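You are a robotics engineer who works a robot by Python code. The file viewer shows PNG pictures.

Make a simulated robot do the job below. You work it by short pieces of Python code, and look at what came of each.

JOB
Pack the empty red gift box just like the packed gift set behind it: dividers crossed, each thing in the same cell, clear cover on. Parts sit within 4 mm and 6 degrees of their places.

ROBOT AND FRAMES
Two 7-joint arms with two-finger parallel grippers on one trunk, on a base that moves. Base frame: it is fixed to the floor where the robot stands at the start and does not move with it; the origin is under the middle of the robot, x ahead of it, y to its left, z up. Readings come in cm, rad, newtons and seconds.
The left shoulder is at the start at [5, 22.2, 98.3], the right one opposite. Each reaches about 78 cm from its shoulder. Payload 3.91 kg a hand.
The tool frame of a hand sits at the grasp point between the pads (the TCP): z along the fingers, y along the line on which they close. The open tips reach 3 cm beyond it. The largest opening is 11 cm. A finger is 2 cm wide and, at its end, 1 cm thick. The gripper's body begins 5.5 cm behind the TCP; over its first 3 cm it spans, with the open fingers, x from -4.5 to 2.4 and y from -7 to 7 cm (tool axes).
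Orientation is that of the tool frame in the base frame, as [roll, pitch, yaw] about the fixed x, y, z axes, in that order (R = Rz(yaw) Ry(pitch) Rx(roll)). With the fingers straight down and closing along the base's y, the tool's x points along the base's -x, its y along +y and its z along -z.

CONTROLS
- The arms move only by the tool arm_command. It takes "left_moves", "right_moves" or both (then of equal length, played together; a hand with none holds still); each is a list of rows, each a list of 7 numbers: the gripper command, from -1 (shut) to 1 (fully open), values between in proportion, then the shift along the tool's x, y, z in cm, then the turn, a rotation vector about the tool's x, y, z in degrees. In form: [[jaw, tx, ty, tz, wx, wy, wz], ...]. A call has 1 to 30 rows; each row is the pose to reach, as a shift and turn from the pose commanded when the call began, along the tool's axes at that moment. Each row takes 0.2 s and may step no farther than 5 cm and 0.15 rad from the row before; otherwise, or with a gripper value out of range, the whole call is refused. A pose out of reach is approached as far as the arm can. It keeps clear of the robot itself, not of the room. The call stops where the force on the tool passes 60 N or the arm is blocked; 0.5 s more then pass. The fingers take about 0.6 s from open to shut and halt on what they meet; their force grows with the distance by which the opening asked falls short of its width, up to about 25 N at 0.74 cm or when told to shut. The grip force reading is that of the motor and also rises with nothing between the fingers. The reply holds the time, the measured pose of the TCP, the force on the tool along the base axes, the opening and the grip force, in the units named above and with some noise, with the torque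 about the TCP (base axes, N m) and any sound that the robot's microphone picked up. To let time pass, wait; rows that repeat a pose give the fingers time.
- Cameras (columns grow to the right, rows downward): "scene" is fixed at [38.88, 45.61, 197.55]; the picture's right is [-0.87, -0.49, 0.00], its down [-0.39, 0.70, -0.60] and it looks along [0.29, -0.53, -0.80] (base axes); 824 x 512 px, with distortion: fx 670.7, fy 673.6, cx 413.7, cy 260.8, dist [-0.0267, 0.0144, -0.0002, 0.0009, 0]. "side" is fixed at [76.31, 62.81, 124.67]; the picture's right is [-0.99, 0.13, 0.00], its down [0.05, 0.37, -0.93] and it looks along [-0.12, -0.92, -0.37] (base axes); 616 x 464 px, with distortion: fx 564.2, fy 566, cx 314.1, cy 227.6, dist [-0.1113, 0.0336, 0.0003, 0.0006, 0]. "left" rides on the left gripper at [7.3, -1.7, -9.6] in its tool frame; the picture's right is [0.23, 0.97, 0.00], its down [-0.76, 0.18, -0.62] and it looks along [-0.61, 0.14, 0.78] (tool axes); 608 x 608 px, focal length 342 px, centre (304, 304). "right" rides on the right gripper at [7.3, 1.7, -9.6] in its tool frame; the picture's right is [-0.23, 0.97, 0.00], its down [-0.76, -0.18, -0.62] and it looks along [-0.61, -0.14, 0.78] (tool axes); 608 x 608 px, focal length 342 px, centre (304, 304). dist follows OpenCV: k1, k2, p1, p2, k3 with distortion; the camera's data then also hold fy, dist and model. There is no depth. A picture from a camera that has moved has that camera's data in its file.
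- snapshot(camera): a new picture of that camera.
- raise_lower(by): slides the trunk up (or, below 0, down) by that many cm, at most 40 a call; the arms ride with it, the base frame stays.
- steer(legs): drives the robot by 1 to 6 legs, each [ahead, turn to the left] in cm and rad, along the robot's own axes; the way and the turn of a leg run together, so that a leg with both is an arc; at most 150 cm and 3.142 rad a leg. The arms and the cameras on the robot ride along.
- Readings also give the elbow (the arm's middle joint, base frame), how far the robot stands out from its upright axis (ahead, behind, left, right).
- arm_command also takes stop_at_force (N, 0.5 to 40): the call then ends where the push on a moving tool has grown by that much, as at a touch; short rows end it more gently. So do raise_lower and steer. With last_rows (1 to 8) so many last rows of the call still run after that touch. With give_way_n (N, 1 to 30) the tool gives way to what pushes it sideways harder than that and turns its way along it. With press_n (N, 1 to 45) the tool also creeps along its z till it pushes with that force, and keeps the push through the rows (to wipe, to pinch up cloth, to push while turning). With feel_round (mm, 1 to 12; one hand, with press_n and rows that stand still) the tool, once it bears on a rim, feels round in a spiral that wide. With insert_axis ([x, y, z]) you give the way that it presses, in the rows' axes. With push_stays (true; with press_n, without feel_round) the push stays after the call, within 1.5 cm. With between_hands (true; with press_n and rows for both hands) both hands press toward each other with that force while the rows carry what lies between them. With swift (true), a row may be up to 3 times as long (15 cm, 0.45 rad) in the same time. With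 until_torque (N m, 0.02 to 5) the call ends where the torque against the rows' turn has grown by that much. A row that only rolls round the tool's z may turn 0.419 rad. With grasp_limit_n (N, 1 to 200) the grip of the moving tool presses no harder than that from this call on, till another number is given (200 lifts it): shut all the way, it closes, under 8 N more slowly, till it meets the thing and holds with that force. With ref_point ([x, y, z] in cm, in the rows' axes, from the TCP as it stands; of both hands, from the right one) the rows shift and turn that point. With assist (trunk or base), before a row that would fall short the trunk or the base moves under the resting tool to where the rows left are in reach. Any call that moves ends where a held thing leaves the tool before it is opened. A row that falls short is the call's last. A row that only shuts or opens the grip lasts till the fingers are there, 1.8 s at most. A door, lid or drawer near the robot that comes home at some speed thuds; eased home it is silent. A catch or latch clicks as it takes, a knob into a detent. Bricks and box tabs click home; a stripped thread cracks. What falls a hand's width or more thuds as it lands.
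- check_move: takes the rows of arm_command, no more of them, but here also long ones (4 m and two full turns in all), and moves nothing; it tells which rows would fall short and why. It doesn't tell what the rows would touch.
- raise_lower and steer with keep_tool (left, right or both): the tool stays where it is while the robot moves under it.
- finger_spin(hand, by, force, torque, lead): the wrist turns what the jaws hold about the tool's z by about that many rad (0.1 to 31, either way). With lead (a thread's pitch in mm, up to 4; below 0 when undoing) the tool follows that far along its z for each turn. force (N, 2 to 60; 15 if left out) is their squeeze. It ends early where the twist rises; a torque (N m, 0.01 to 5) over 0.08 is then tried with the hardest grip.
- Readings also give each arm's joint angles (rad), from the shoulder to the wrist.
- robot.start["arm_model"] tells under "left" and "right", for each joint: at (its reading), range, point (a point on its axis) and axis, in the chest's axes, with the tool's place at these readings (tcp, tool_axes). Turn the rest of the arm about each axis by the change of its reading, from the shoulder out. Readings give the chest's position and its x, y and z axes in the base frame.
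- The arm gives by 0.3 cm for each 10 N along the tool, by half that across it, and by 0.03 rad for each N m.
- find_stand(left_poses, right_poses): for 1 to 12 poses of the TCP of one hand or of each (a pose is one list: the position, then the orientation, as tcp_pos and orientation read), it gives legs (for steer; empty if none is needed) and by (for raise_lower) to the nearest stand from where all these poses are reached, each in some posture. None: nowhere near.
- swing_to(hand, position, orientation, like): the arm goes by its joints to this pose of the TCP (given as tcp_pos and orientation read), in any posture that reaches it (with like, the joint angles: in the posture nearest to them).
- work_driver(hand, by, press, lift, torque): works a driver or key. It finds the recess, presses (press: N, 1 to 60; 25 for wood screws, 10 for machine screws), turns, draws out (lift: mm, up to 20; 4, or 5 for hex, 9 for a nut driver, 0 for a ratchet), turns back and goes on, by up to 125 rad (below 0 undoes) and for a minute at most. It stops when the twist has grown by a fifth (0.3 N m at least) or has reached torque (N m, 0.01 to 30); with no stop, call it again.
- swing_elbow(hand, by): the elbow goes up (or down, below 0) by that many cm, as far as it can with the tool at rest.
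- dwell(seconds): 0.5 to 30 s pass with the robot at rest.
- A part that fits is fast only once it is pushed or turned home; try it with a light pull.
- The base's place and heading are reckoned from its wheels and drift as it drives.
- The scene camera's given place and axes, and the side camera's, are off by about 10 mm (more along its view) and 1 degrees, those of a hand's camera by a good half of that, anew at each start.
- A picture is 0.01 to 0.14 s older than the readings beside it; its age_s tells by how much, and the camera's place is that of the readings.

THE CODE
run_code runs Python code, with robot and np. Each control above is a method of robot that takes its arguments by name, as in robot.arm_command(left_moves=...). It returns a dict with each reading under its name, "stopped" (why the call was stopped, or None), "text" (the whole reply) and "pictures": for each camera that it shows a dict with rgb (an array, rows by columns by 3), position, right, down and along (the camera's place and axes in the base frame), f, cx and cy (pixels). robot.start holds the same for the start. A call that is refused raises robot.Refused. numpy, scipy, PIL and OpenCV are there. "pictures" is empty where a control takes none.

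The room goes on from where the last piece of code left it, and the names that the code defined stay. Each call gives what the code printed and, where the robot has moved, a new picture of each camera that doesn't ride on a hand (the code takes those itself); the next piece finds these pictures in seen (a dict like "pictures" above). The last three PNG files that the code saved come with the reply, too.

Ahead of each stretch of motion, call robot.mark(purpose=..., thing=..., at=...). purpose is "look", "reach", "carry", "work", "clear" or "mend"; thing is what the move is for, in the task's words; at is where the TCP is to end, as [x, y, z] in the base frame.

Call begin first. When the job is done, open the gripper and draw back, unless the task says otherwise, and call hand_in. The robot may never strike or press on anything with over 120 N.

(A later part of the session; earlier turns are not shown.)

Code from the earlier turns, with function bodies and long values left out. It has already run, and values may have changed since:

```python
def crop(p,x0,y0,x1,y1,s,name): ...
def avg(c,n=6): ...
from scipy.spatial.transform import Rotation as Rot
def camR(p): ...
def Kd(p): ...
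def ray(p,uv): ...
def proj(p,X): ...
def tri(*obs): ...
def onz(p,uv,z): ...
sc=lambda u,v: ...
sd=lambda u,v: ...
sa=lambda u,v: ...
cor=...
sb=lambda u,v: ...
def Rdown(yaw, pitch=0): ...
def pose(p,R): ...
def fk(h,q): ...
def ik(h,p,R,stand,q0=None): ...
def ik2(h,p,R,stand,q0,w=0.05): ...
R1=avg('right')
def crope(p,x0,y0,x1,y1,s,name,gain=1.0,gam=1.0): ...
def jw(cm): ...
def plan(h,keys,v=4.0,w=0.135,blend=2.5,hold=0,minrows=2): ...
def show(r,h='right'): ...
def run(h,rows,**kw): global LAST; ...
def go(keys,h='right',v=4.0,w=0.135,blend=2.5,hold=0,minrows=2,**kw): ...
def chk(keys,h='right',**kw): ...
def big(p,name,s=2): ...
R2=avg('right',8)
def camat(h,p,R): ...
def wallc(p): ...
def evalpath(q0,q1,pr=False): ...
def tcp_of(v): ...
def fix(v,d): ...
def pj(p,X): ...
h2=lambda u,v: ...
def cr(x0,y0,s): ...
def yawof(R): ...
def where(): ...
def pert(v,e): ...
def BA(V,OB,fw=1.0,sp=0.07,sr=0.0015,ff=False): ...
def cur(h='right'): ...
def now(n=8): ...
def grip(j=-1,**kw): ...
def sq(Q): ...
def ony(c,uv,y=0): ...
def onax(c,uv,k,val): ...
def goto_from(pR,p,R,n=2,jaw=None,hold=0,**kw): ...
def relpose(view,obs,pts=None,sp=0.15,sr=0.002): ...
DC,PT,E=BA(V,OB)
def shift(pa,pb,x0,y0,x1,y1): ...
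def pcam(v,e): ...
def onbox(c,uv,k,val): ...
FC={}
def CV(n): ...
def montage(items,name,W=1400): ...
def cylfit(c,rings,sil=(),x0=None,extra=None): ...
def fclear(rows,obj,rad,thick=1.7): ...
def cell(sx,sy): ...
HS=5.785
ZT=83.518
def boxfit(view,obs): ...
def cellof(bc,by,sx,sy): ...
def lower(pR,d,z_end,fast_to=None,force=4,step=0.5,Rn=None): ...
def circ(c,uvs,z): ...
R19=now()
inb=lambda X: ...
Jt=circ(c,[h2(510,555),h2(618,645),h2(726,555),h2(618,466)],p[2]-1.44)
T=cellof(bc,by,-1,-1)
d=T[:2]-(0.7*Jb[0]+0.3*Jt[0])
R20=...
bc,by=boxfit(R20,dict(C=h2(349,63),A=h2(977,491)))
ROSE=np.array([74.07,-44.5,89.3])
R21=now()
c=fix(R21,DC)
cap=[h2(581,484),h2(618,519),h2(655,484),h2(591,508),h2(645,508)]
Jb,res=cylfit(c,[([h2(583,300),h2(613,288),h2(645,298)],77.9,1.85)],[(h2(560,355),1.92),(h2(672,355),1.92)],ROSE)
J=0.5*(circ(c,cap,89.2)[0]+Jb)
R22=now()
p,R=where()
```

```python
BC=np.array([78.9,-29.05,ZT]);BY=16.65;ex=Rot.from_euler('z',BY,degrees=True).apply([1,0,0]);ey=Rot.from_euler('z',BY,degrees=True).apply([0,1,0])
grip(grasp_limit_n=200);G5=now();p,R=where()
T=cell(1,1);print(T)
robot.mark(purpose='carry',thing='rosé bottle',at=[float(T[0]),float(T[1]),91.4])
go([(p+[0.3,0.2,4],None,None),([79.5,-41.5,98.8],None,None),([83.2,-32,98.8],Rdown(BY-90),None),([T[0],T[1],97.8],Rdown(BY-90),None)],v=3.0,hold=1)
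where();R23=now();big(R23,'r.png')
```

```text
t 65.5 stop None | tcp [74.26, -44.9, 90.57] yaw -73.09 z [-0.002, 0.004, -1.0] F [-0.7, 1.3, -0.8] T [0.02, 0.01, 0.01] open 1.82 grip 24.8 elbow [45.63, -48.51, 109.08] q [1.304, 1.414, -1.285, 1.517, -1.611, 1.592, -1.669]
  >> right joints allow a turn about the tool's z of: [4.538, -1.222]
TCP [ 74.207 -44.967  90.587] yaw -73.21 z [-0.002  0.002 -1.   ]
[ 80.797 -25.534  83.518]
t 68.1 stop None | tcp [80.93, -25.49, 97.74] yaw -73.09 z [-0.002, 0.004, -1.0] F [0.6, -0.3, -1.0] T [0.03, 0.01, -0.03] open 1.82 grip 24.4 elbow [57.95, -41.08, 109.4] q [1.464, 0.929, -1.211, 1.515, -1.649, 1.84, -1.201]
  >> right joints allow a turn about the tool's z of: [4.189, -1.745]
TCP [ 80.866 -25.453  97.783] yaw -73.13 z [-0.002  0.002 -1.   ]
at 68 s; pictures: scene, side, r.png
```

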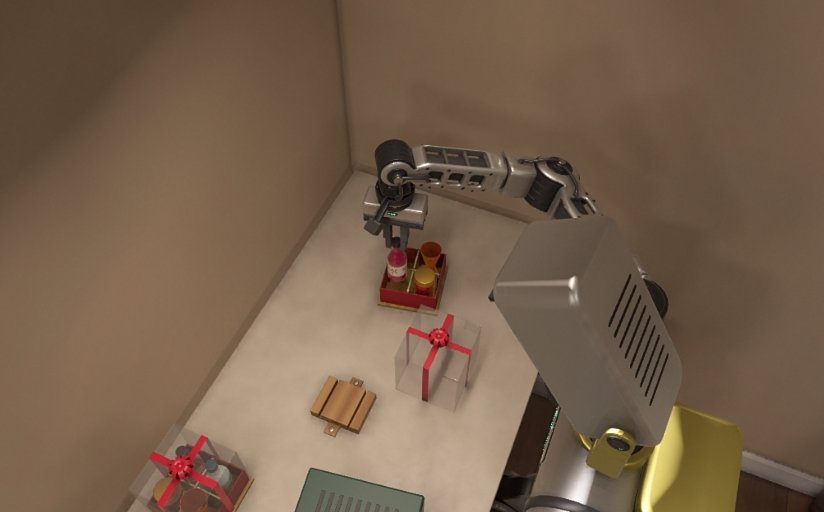

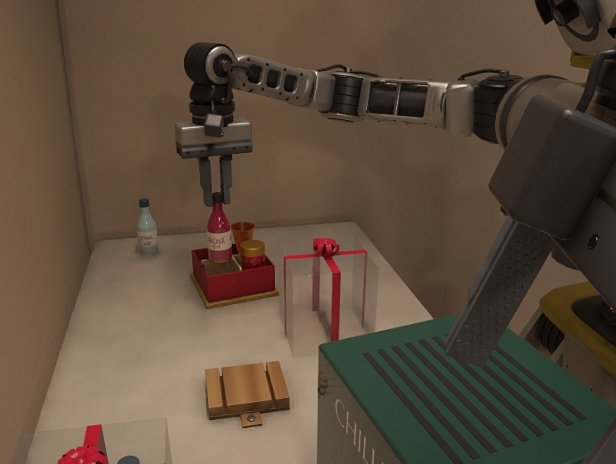

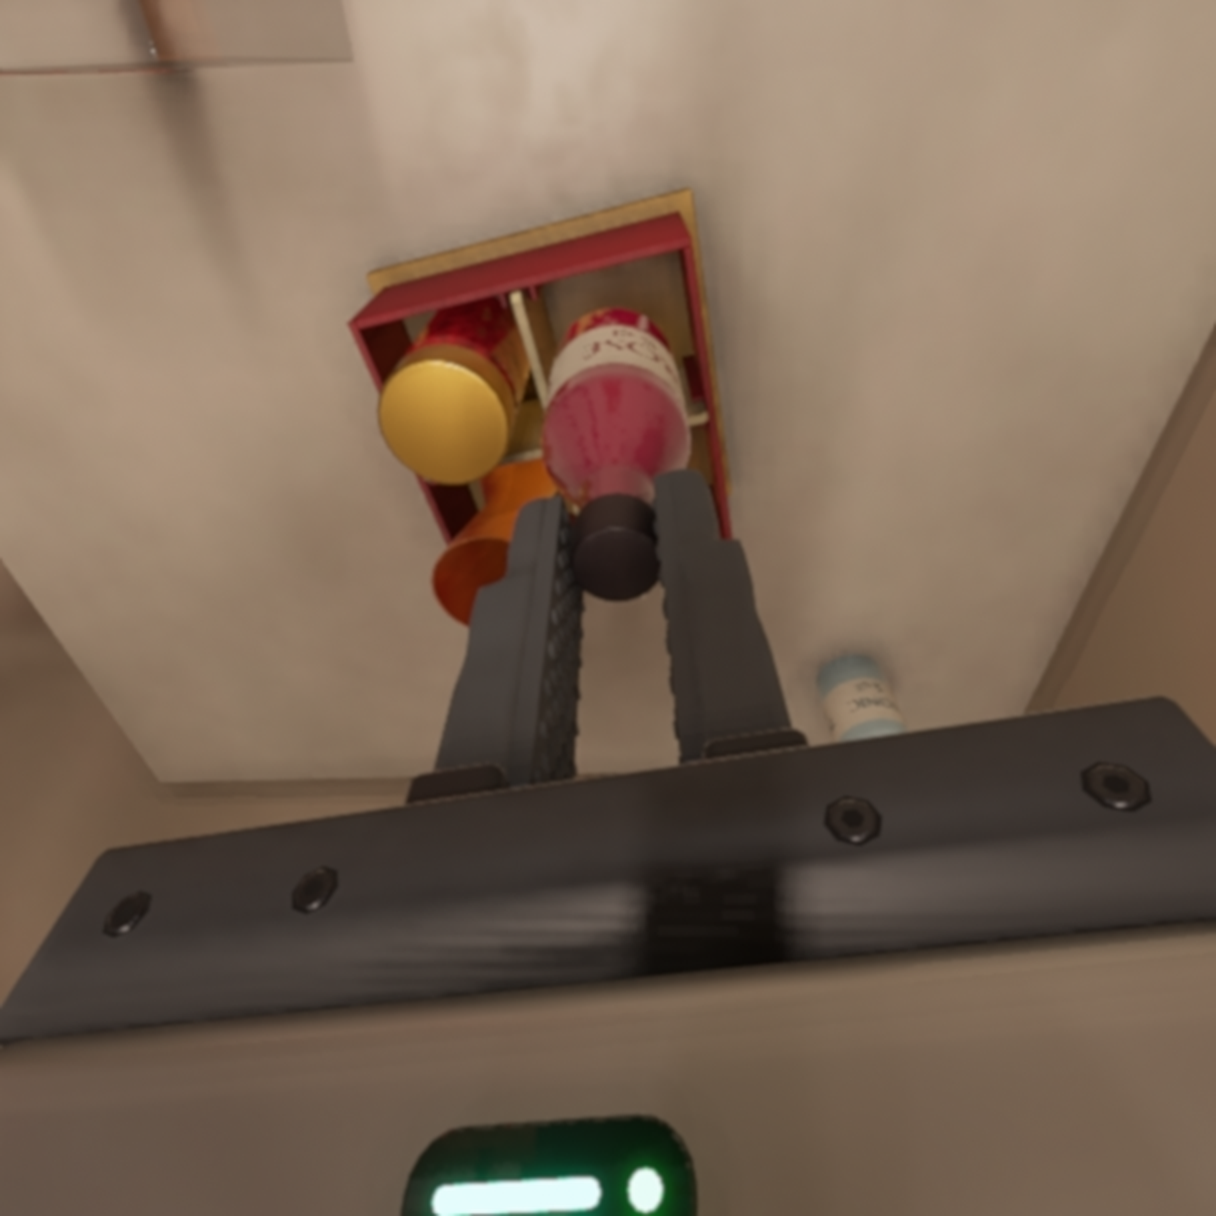

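```python
bc,by=boxfit(R23,dict(C=h2(347,323),D=h2(691,236)))
c=fix(R23,DC);p,R=R23['T']
Jb,res=cylfit(c,[([h2(578,322),h2(613,308),h2(650,319)],p[2]-12.7,1.85)],[(h2(549,385),1.92),(h2(682,385),1.92)],p);print(Jb,res,R.inv().apply(np.r_[Jb,p[2]-12.7]-p))
Jt=circ(c,[h2(576,570),h2(617,601),h2(658,572),h2(587,590),h2(648,590)],p[2]-1.4);print(Jt)
T=cellof(bc,by,1,1);d=T[:2]-(0.7*Jb+0.3*Jt[0]);print(T,d)
if np.linalg.norm(d)<0.5:
    lower((p,R),d,90.6,force=4);where();R24=now();big(R24,'r.png')
```

```text
box [ 79.034 -28.896  16.692   0.116] res [ 0.4 -0.2 -0.4  0.1]
[ 80.835 -25.4  ] [-0.01 -0.02 -0.    0.07  0.06] [ 0.023 -0.    12.7  ]
(array([ 80.845, -25.476]), 0.818)
[ 80.928 -25.379  83.518] [0.09  0.044]
t 71.6 stop stopped in row 14 (right hand): the force on the tool changed by as much as was asked; the commanded pose now lies on the row's line, as far along as the tool got | tcp [80.95, -25.49, 91.33] yaw -73.09 z [-0.002, 0.004, -1.0] F [0.5, -0.2, 0.5] T [-0.02, -0.01, -0.01] open 1.82 grip 25.0 elbow [56.94, -41.6, 106.93] q [1.34, 0.946, -1.248, 1.534, -1.709, 1.698, -1.208]
  >> right joints allow a turn about the tool's z of: [4.189, -1.745]
  >> stopped in row 14 (right hand): the force on the tool changed by as much as was asked; the commanded pose now lies on the row's line, as far along as the tool got
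TCP [ 80.931 -25.504  91.34 ] yaw -73.16 z [-0.001  0.003 -1.   ]
at 72 s; pictures: scene, side, r.png
```

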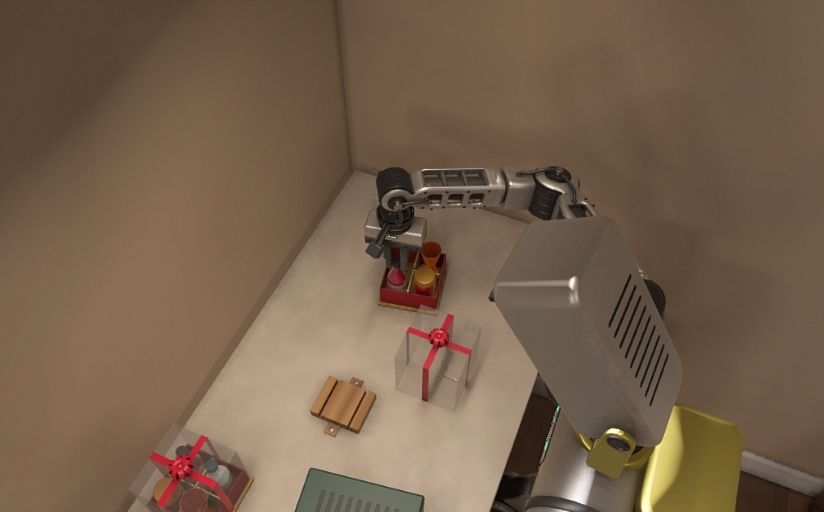

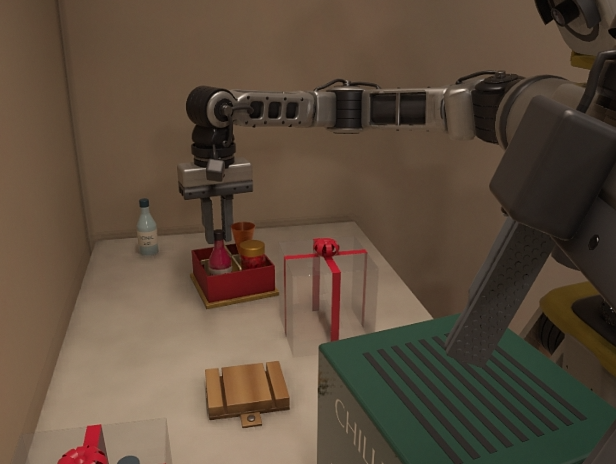

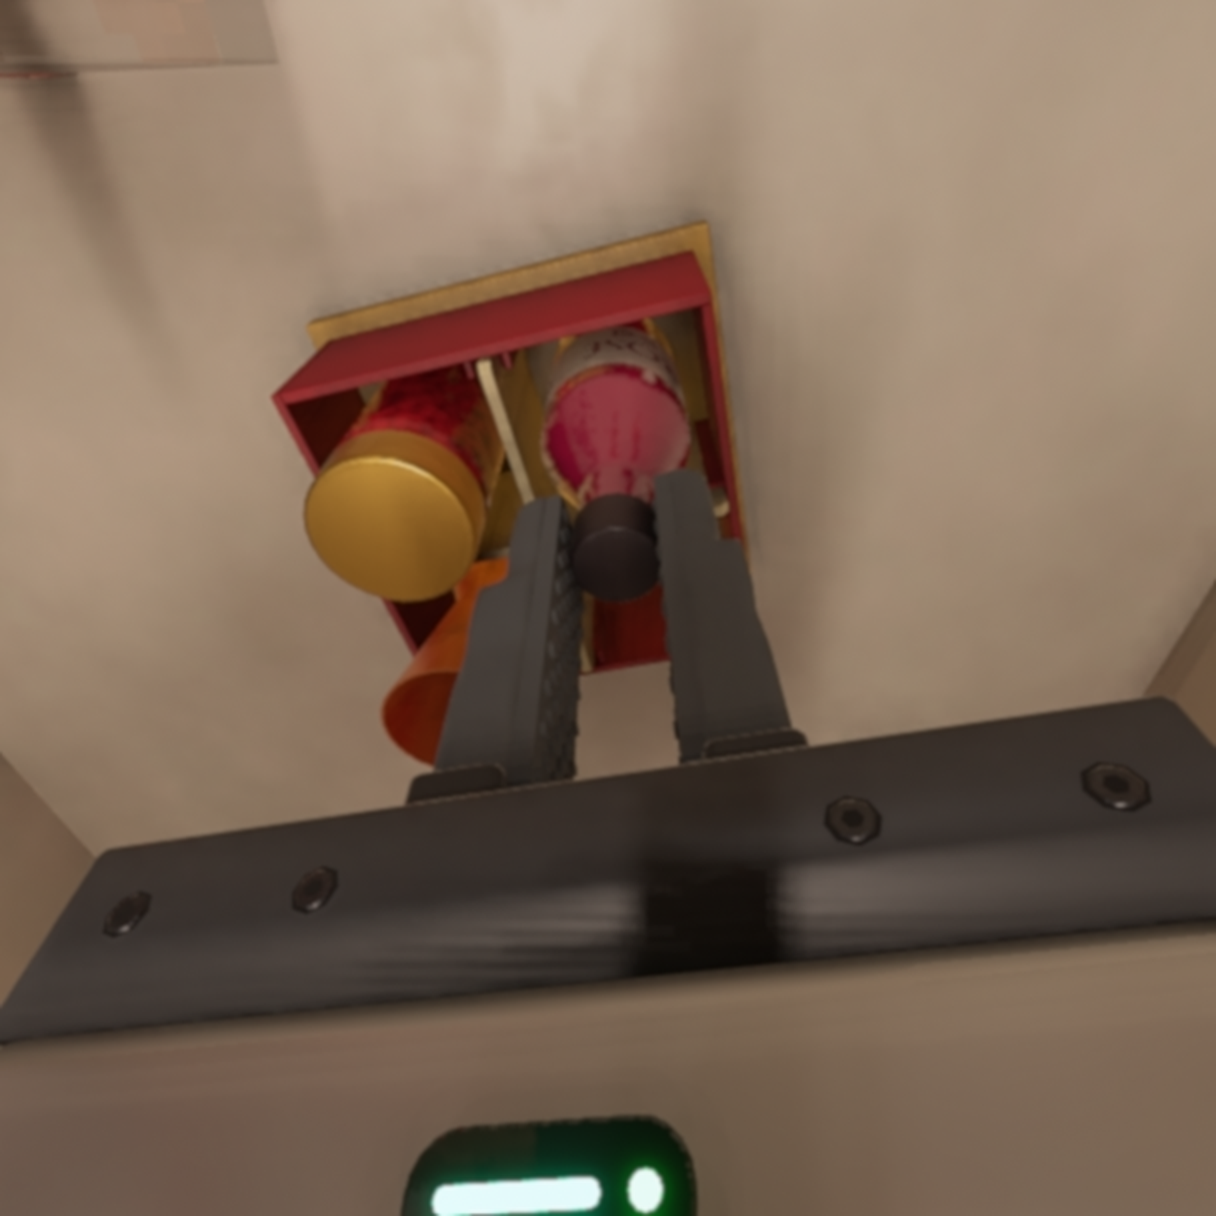

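```python
bc,by=boxfit(R24,dict(C=h2(271,398),D=h2(711,291)));p,R=R24['T'];print('rose',inb(p+R.apply([0,0,8])))
TON=np.array([96.0,-45.6,88.5]);Rt_=Rdown(-15,30);tz=Rt_.apply([0,0,1])
keys=[(p+[0,0,4],None,jw(3.4)),([86,-35,96.5],Rdown(-45,15),None),(TON-tz*8.5,Rt_,jw(4)),(TON-tz*6.5,Rt_,jw(4))]
rows=plan('right',keys,v=3.4);res=robot.check_move(right_moves=rows)['text'];print(res)
chk(keys+[(TON-tz*1.9,None,None),(TON-tz*1.9+[-1,0.5,5],None,None)])
if 'every row' in res:
    robot.mark(purpose='clear',thing='rosé bottle',at=[80.9,-25.5,95])
    grip(jw(3.4))
    robot.mark(purpose='reach',thing='tonic bottle',at=[95.1,-45.35,90.15])
    go(keys,v=3.4);where();R25=now();big(R25,'r.png')
```

```text
box [ 79.043 -29.     16.792   0.088] res [ 0.2 -0.1 -0.2  0. ]
rose [2.818 2.823]
every row is in reach
14 every row is in reach
t 72.3 stop None | tcp [81.06, -25.51, 91.19] yaw -73.09 z [-0.002, 0.004, -1.0] F [-0.2, 0.0, -0.2] T [0.01, -0.01, 0.02] open 3.4 grip 0.1 elbow [57.2, -41.45, 107.02] q [1.34, 0.942, -1.248, 1.531, -1.709, 1.698, -1.21]
  >> right joints allow a turn about the tool's z of: [4.189, -1.745]
t 75.3 stop None | tcp [92.71, -44.86, 94.16] yaw -15.41 z [0.479, -0.134, -0.868] F [-0.4, -0.2, -0.1] T [-0.03, 0.03, -0.04] open 4.02 grip 0.1 elbow [54.92, -43.51, 108.21] q [1.396, 1.058, -1.269, 1.094, -1.92, 1.183, -2.728]
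  >> right joints allow a turn about the tool's z of: [5.76, -0.175]
TCP [ 92.649 -44.884  94.288] yaw -15.40 z [ 0.478 -0.134 -0.868]
at 75 s; pictures: scene, side, r.png
```

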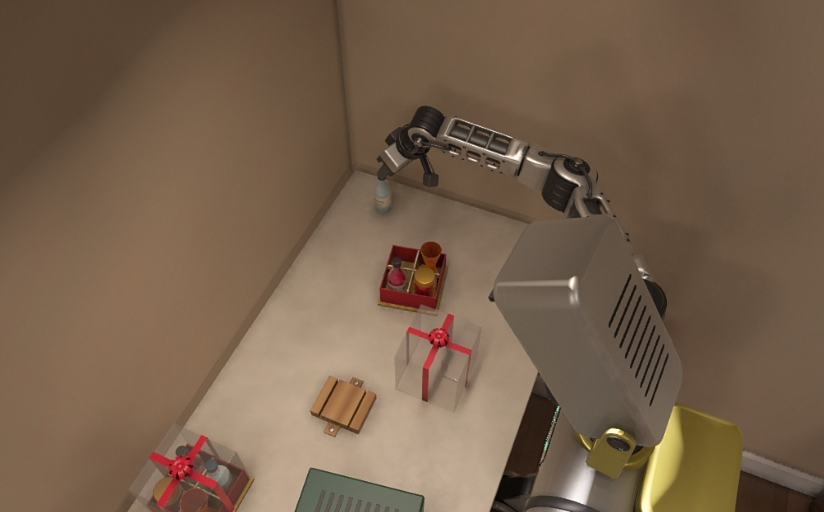

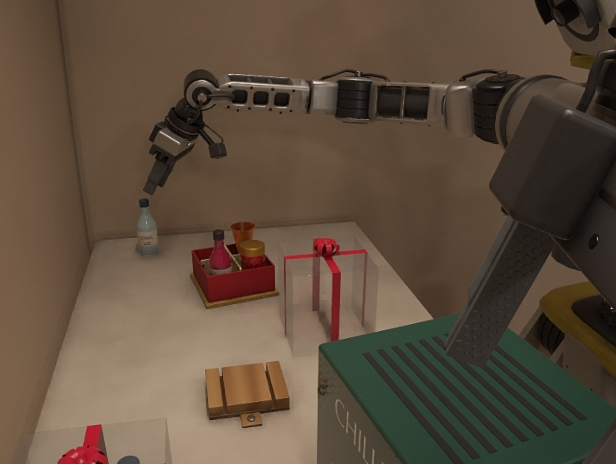

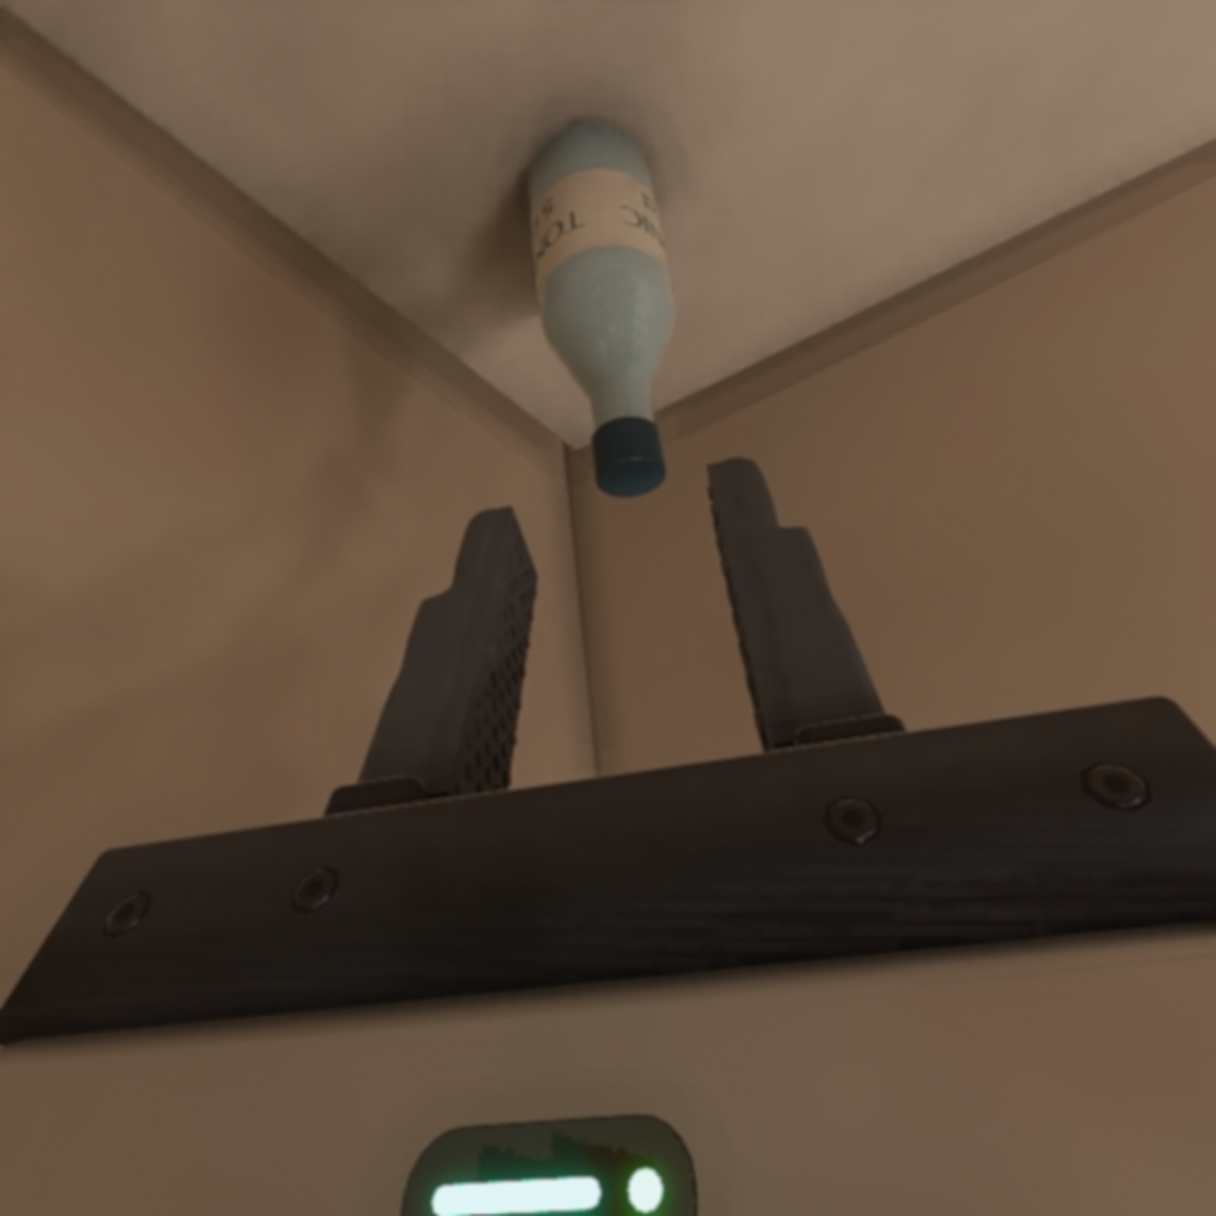

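```python
c=fix(R25,DC);p,R=R25['T']
X,e=tri((c,h2(630,475)),(FC['side'],cor['tonic'][1]));print(X,e,onz(c,h2(630,475),89.2))
Jb,res=cylfit(c,[([h2(555,135),h2(590,119),h2(628,133)],77.9,1.8)],[(h2(530,215),1.92),(h2(660,215),1.92),(h2(593,440),0.9),(h2(660,440),0.9)],TON);print(Jb,res)
TON=np.r_[0.5*(X[:2]+Jb),88.5];print(TON)
goto_from((p,R),TON-tz*1.9,Rt_,n=3,jaw=jw(3.2),hold=1)
R26=now();p,R=where();big(R26,'r.png')
```

```text
[ 96.155 -45.628  89.241] [0.07, 0.07] [ 96.102 -45.609  89.2  ]
[ 96.235 -45.618] [-0.05  0.03  0.01  0.07  0.05 -0.02 -0.03]
[ 96.195 -45.623  88.5  ]
t 76.7 stop None | tcp [95.1, -45.24, 90.19] yaw -14.86 z [0.485, -0.13, -0.865] F [-0.5, -0.7, 0.4] T [0.0, -0.01, 0.02] open 3.2 grip 0.0 elbow [56.95, -41.52, 106.79] q [1.342, 0.942, -1.274, 0.885, -1.904, 1.066, -2.822]
  >> right joints allow a turn about the tool's z of: [5.934, -0.175]
TCP [ 95.116 -45.238  90.139] yaw -14.89 z [ 0.486 -0.131 -0.864]
at 77 s; pictures: scene, side, r.png
```

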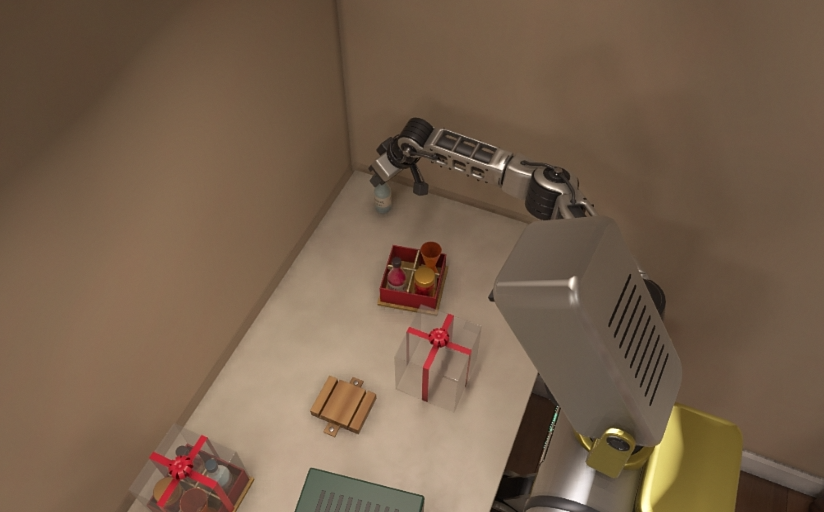

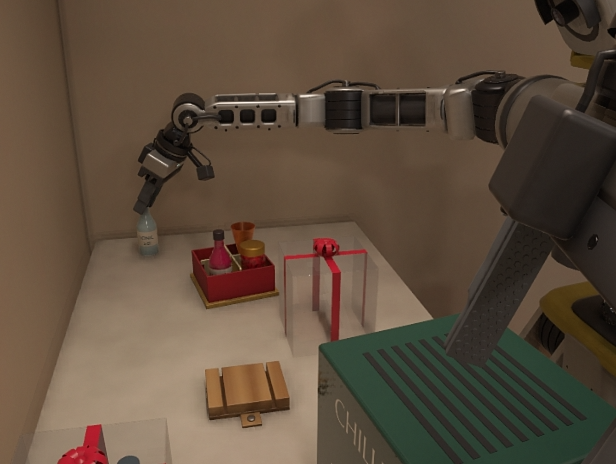

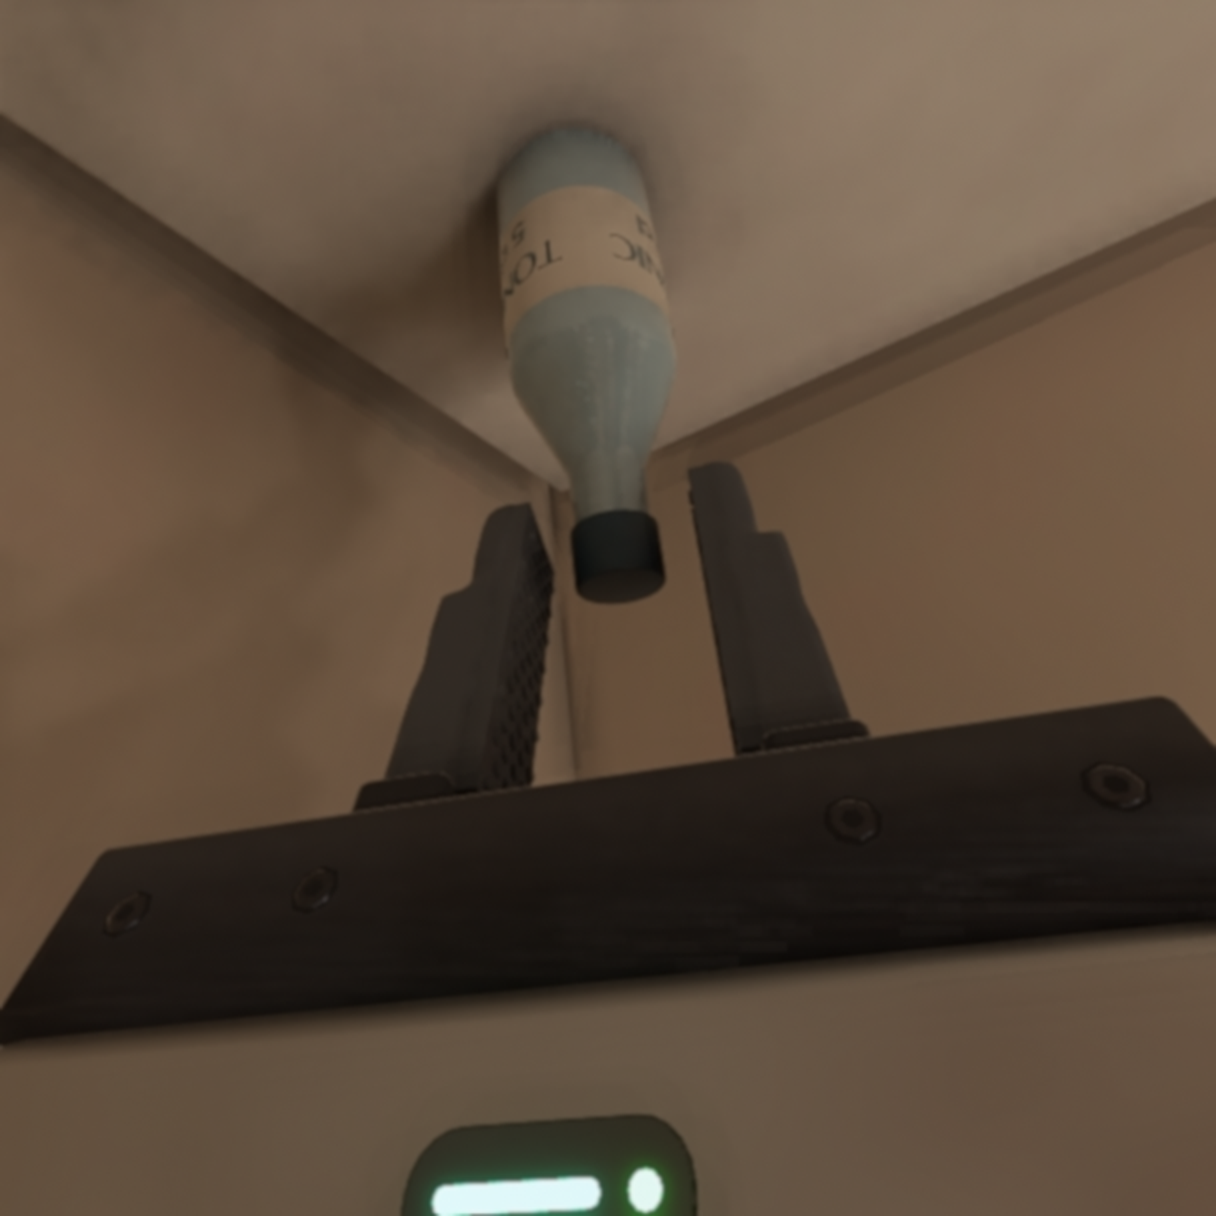

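```python
BC=np.array([78.95,-29.02,ZT]);BY=16.68;ex=Rot.from_euler('z',BY,degrees=True).apply([1,0,0]);ey=Rot.from_euler('z',BY,degrees=True).apply([0,1,0])
grip();G6=now();p,R=where();offT=np.array([96.17,-45.62])-p[:2];RG=R;zG=p[2]
T=cell(1,-1)[:2]-offT;print(T,offT)
robot.mark(purpose='carry',thing='tonic bottle',at=[float(T[0]),float(T[1]),90.9])
go([(p+[-0.5,0.4,4],None,None),([89,-38.5,98.3],None,None),([T[0],T[1],97.5],None,None)],v=3.0,hold=1)
where();R27=now();big(R27,'r.png');S6=avg('side',8);crope(S6,180,175,290,310,8,'a.png',1.4)
```

```text
t 77.3 stop None | tcp [95.11, -45.23, 90.21] yaw -14.86 z [0.485, -0.13, -0.865] F [-0.4, -0.2, 0.2] T [0.01, -0.01, -0.01] open 1.8 grip 24.8 elbow [56.95, -41.52, 106.79] q [1.342, 0.942, -1.274, 0.885, -1.904, 1.066, -2.822]
  >> right joints allow a turn about the tool's z of: [5.934, -0.175]
TCP [ 95.121 -45.234  90.154] yaw -14.89 z [ 0.486 -0.13  -0.864]
[ 81.418 -30.529] [ 1.049 -0.386]
t 79.9 stop None | tcp [81.52, -30.4, 97.45] yaw -14.89 z [0.485, -0.131, -0.865] F [1.2, 0.3, -1.3] T [-0.02, 0.02, -0.02] open 1.8 grip 25.0 elbow [50.32, -46.85, 109.2] q [1.403, 1.23, -1.26, 1.916, -2.023, 1.459, -2.119]
  >> right joints allow a turn about the tool's z of: [5.236, -0.873]
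TCP [ 81.478 -30.511  97.493] yaw -14.88 z [ 0.485 -0.131 -0.865]
at 80 s; pictures: scene, side, r.png, a.png
```

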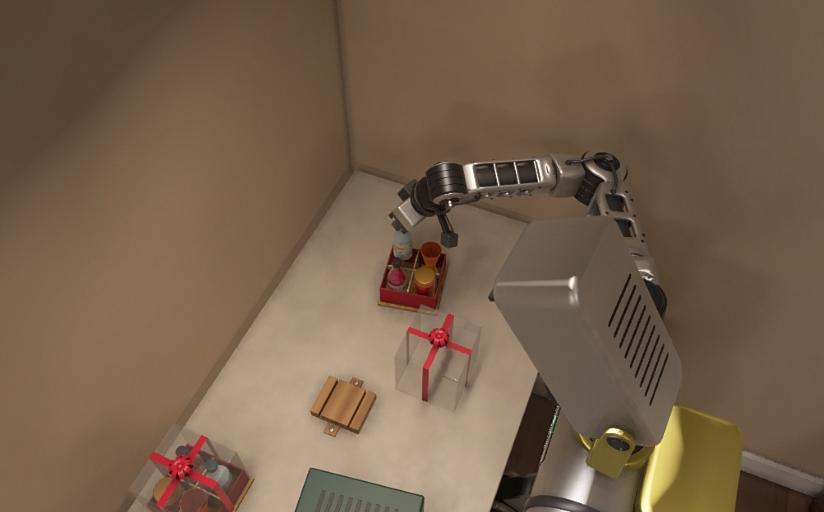

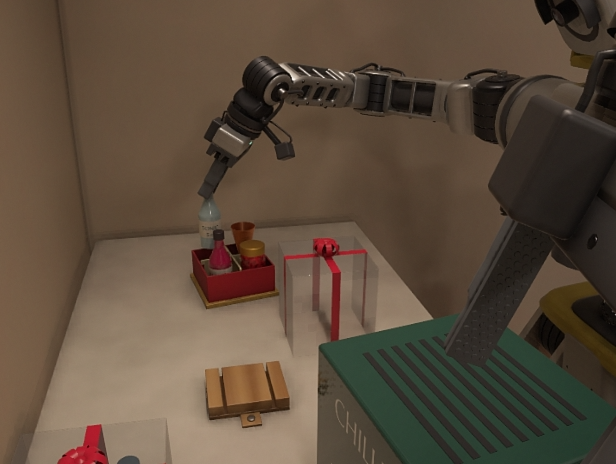

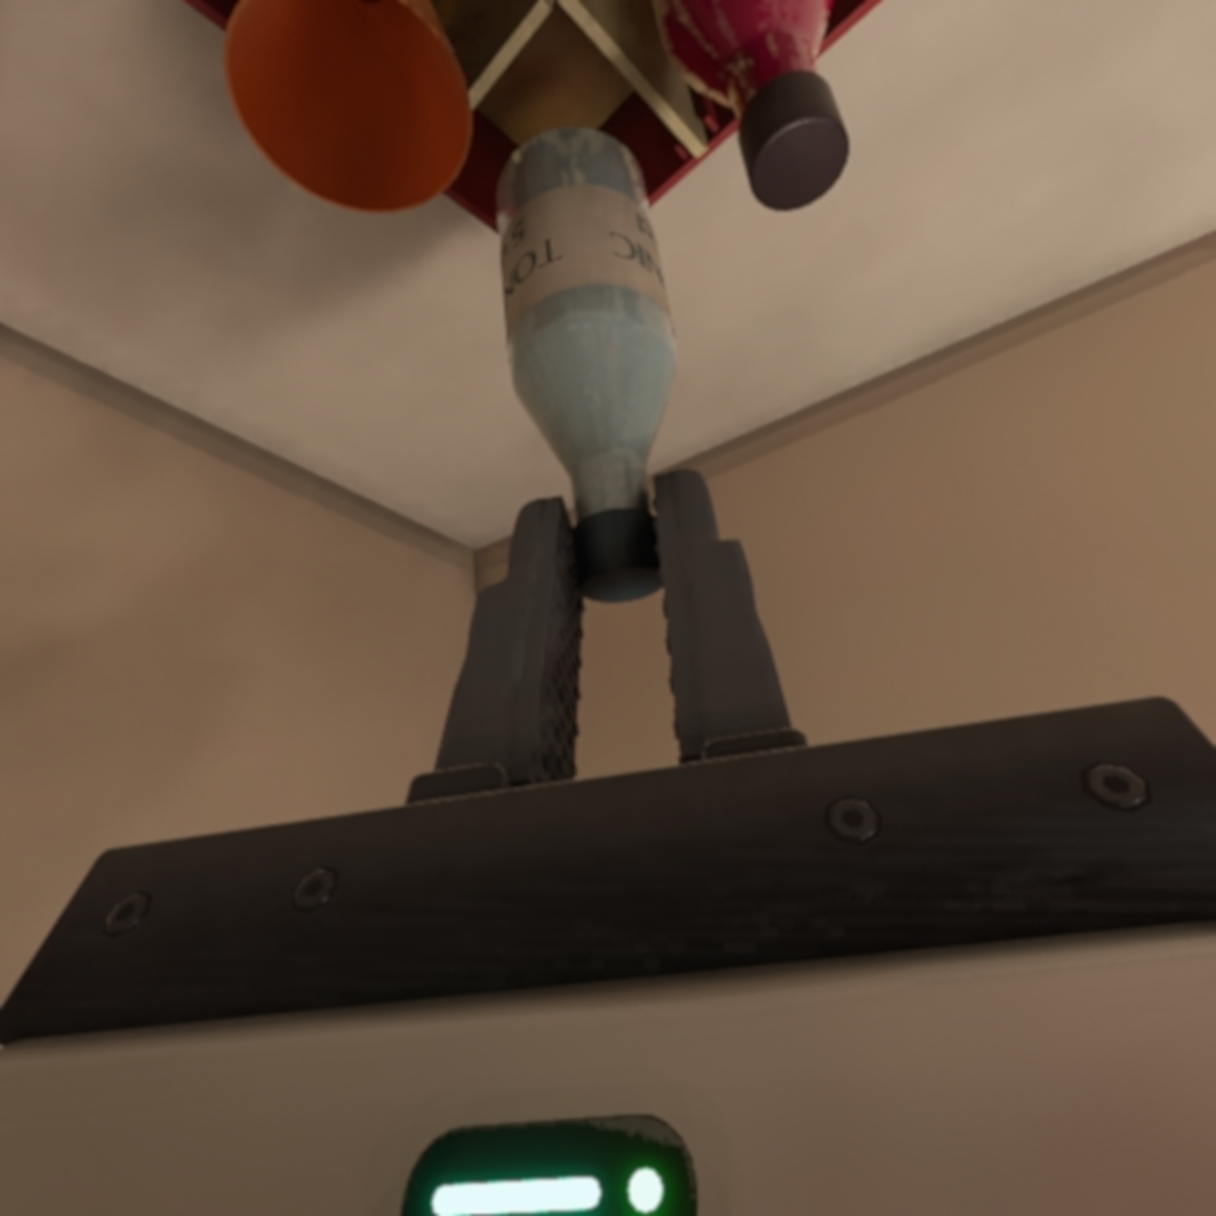

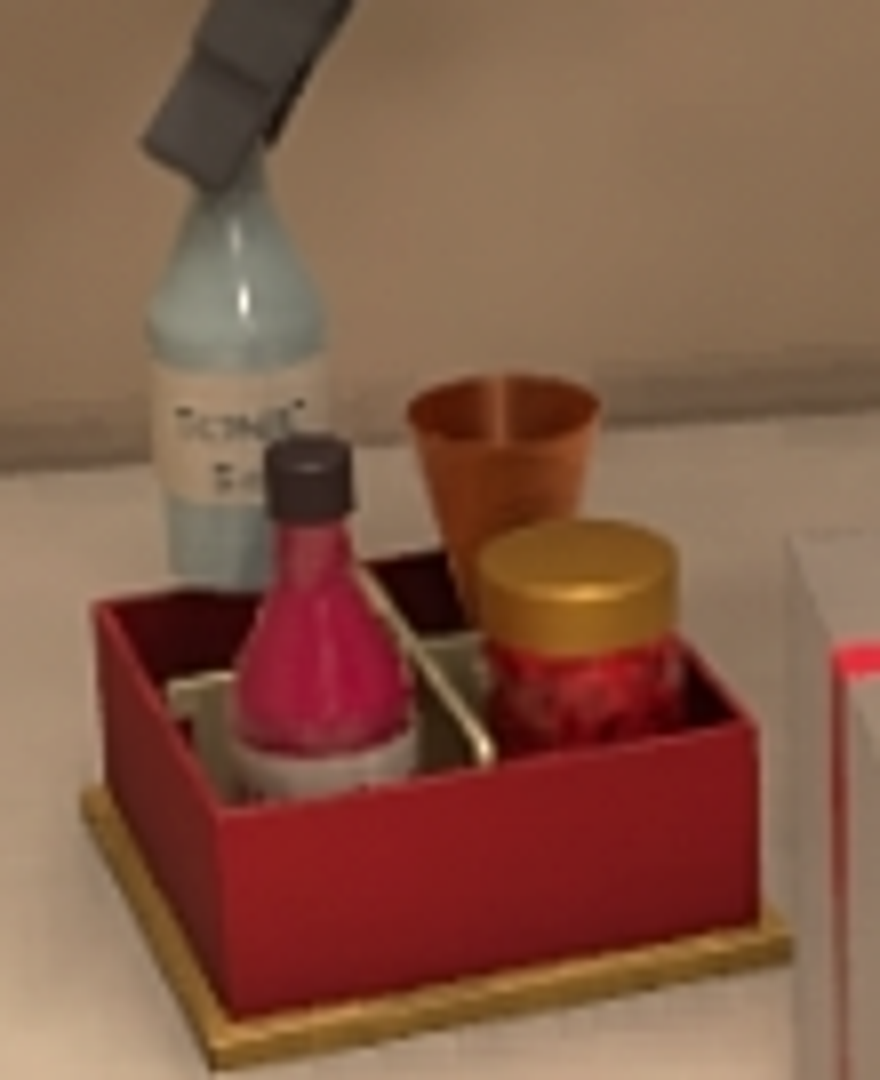

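```python
c=fix(R27,DC);p,R=R27['T'];bc,by=BC,BY
Wl=[inb(onz(c,uv,83.72)) for uv in [h2(572,8),h2(690,142)]];Ul=[inb(onz(c,uv,83.72)) for uv in [h2(540,10),h2(476,97)]]
oX=[inb(onz(c,uv,ZT)) for uv in [h2(652,203),h2(880,3)]];oY=[inb(onz(c,uv,ZT)) for uv in [h2(495,231),h2(447,195)]]
print(Wl,Ul,oX,oY)
print('rose',inb(onz(c,h2(800,163),89.97)),'jig',inb(circ(c,[h2(226,60),h2(290,182),h2(385,212),h2(472,125)],87.87)[0]))
zb=p[2]-(zG-77.9)
Jb,res=cylfit(c,[([h2(530,141),h2(573,127),h2(618,139)],zb,1.8)],[(h2(499,230),1.92),(h2(657,230),1.92),(h2(507,335),1.92),(h2(672,325),1.92)],p[:2]+offT);print(Jb,res,inb(Jb),inb(p[:2]+offT))
err=np.array([np.mean([u[0] for u in Ul]+[o[0]-HS for o in oX]),np.mean([w[1] for w in Wl]+[o[1]+HS for o in oY])]);print('box err',err)
cur_b=0.5*(inb(Jb)+inb(p[:2]+offT))-err;db=np.array([2.825,-2.825])-cur_b;d=Rot.from_euler('z',by,degrees=True).apply(np.r_[db,0])[:2];print(cur_b,d)
if np.linalg.norm(d)<0.5:
    lower((p,R),d,90.2,force=4);where();R28=now();big(R28,'r.png')
```

```text
[array([ 0.661, -0.223]), array([ 5.113, -0.201])] [array([ 0.165, -0.75 ]), array([ 0.231, -3.202])] [array([ 5.868, -2.14 ]), array([5.957, 4.842])] [array([ 3.006, -5.958]), array([ 1.287, -5.95 ])]
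rose [2.86  2.853] jig [-2.928 -3.028]
[ 82.55  -30.811] [-0.02 -0.04  0.03  0.06  0.07  0.04  0.  ] [ 2.935 -2.749] [ 2.888 -2.825]
box err [ 0.163 -0.191]
[ 2.748 -2.597] [ 0.139 -0.197]
t 83.5 stop stopped in row 14 (right hand): the force on the tool changed by as much as was asked; the commanded pose now lies on the row's line, as far along as the tool got | tcp [81.79, -30.74, 91.02] yaw -14.78 z [0.487, -0.13, -0.864] F [0.3, -0.2, 0.7] T [0.01, -0.04, -0.01] open 1.8 grip 24.7 elbow [50.22, -46.58, 108.21] q [1.276, 1.237, -1.344, 1.906, -2.142, 1.288, -2.054]
  >> right joints allow a turn about the tool's z of: [5.76, -0.873]
  >> stopped in row 14 (right hand): the force on the tool changed by as much as was asked; the commanded pose now lies on the row's line, as far along as the tool got
TCP [ 81.674 -30.7    91.013] yaw -14.87 z [ 0.487 -0.131 -0.863]
at 83 s; pictures: scene, side, r.png
```

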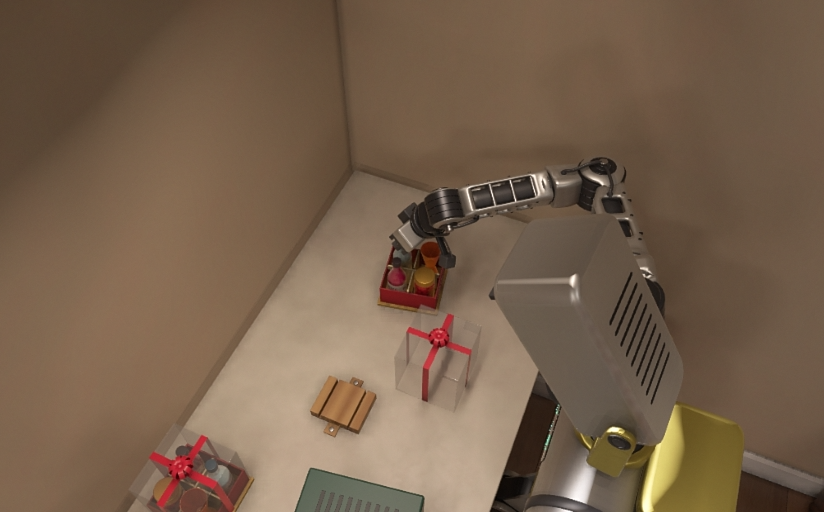

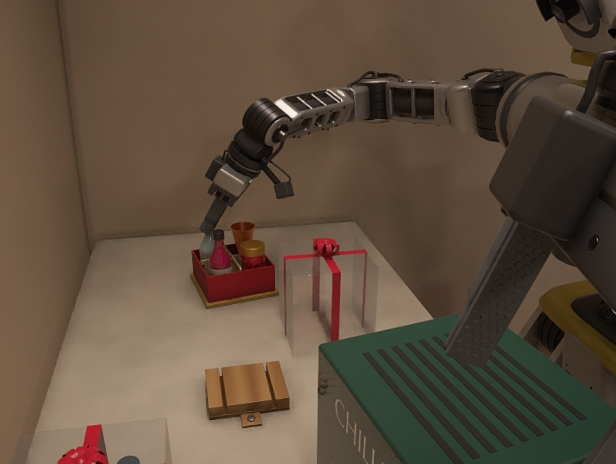

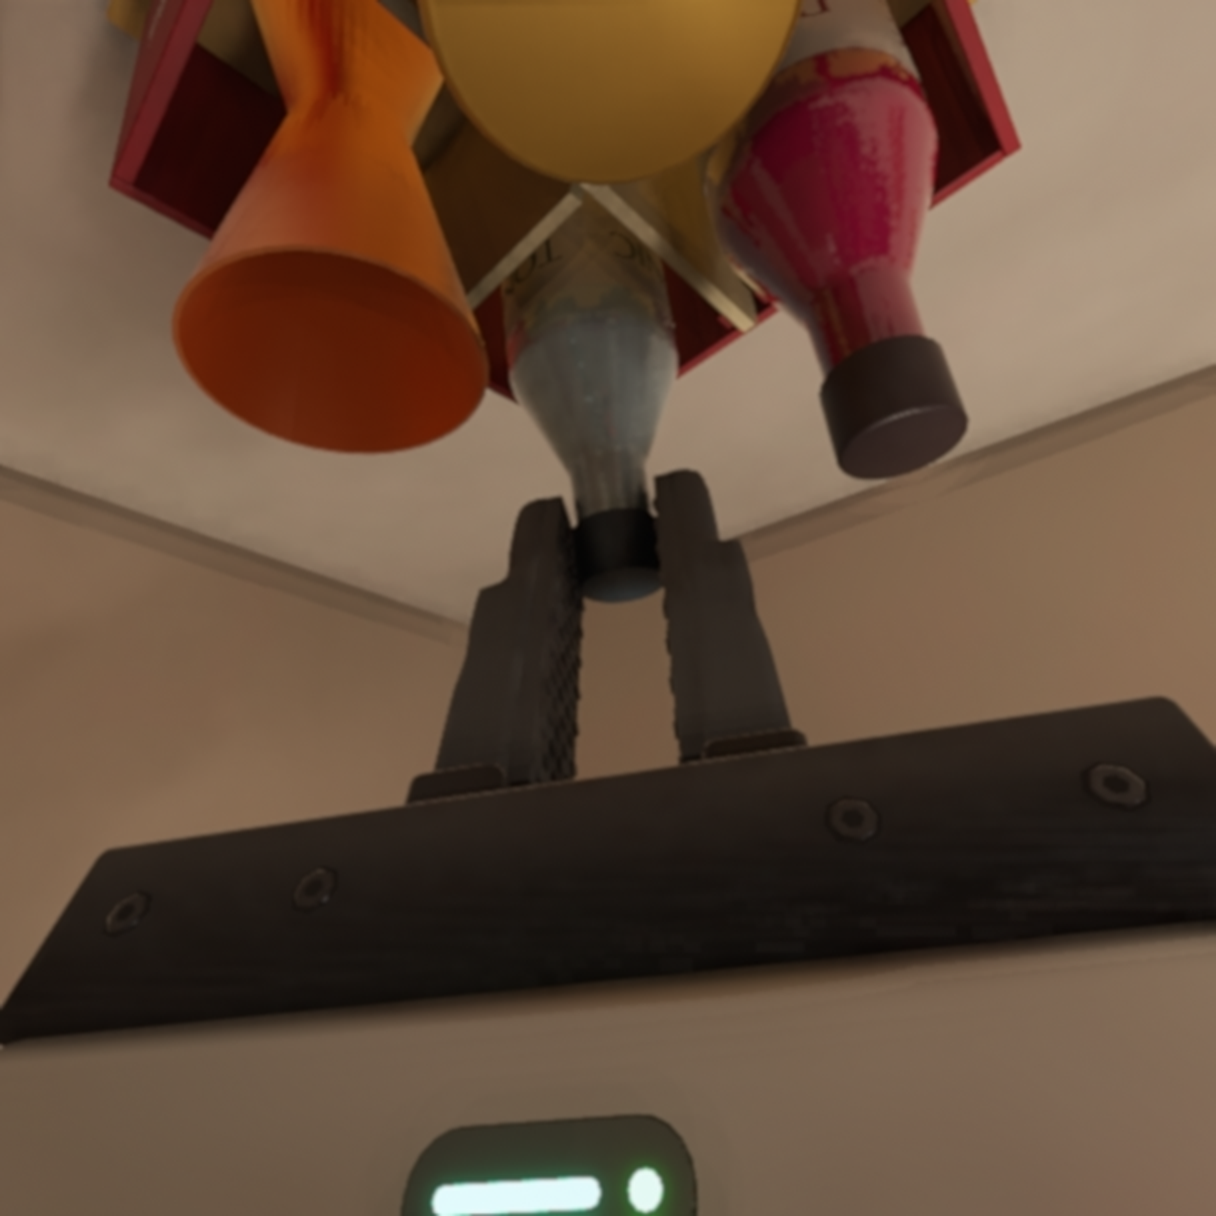

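```python
bc,by=boxfit(R28,dict(B=h2(108,185),D=h2(1021,149)));c=fix(R28,DC);p,R=R28['T']
print('tonic',inb(p[:2]+offT),inb(onz(c,h2(620,583),90.0)))
print('rose',inb(onz(c,h2(902,441),90.0)))
rim=[h2(172,325),h2(310,246),h2(489,375),h2(380,453),h2(240,417),h2(430,283)]
for z in [87.8,87.9,88.0]: j=circ(c,rim,z);print('jig',z,inb(j[0]),j[1])
for z in [86.6,86.8]: j=circ(c,[h2(425,20),h2(490,135),h2(605,184),h2(720,135),h2(795,20)],z);print('jar',z,inb(j[0]),j[1])
S7=avg('side',10);crope(S7,270,225,390,365,9,'a.png',1.2);crope(R2,380,40,480,110,10,'b.png',1.2);crope(R1,420,35,520,135,10,'c.png',1.2)
```

```text
box [ 78.961 -29.078  16.465   0.145] res [ 0.1 -0.1 -0.1 -0.1]
tonic [ 3.039 -2.992] [ 2.997 -2.906]
rose [2.754 2.939]
jig 87.8 [-2.873 -3.042] 2.208
jig 87.9 [-2.925 -2.937] 2.179
jig 88.0 [-2.976 -2.832] 2.15
jar 86.6 [-2.792  2.765] 2.096
jar 86.8 [-2.883  2.816] 2.049
at 83 s; pictures: a.png, b.png, c.png
```

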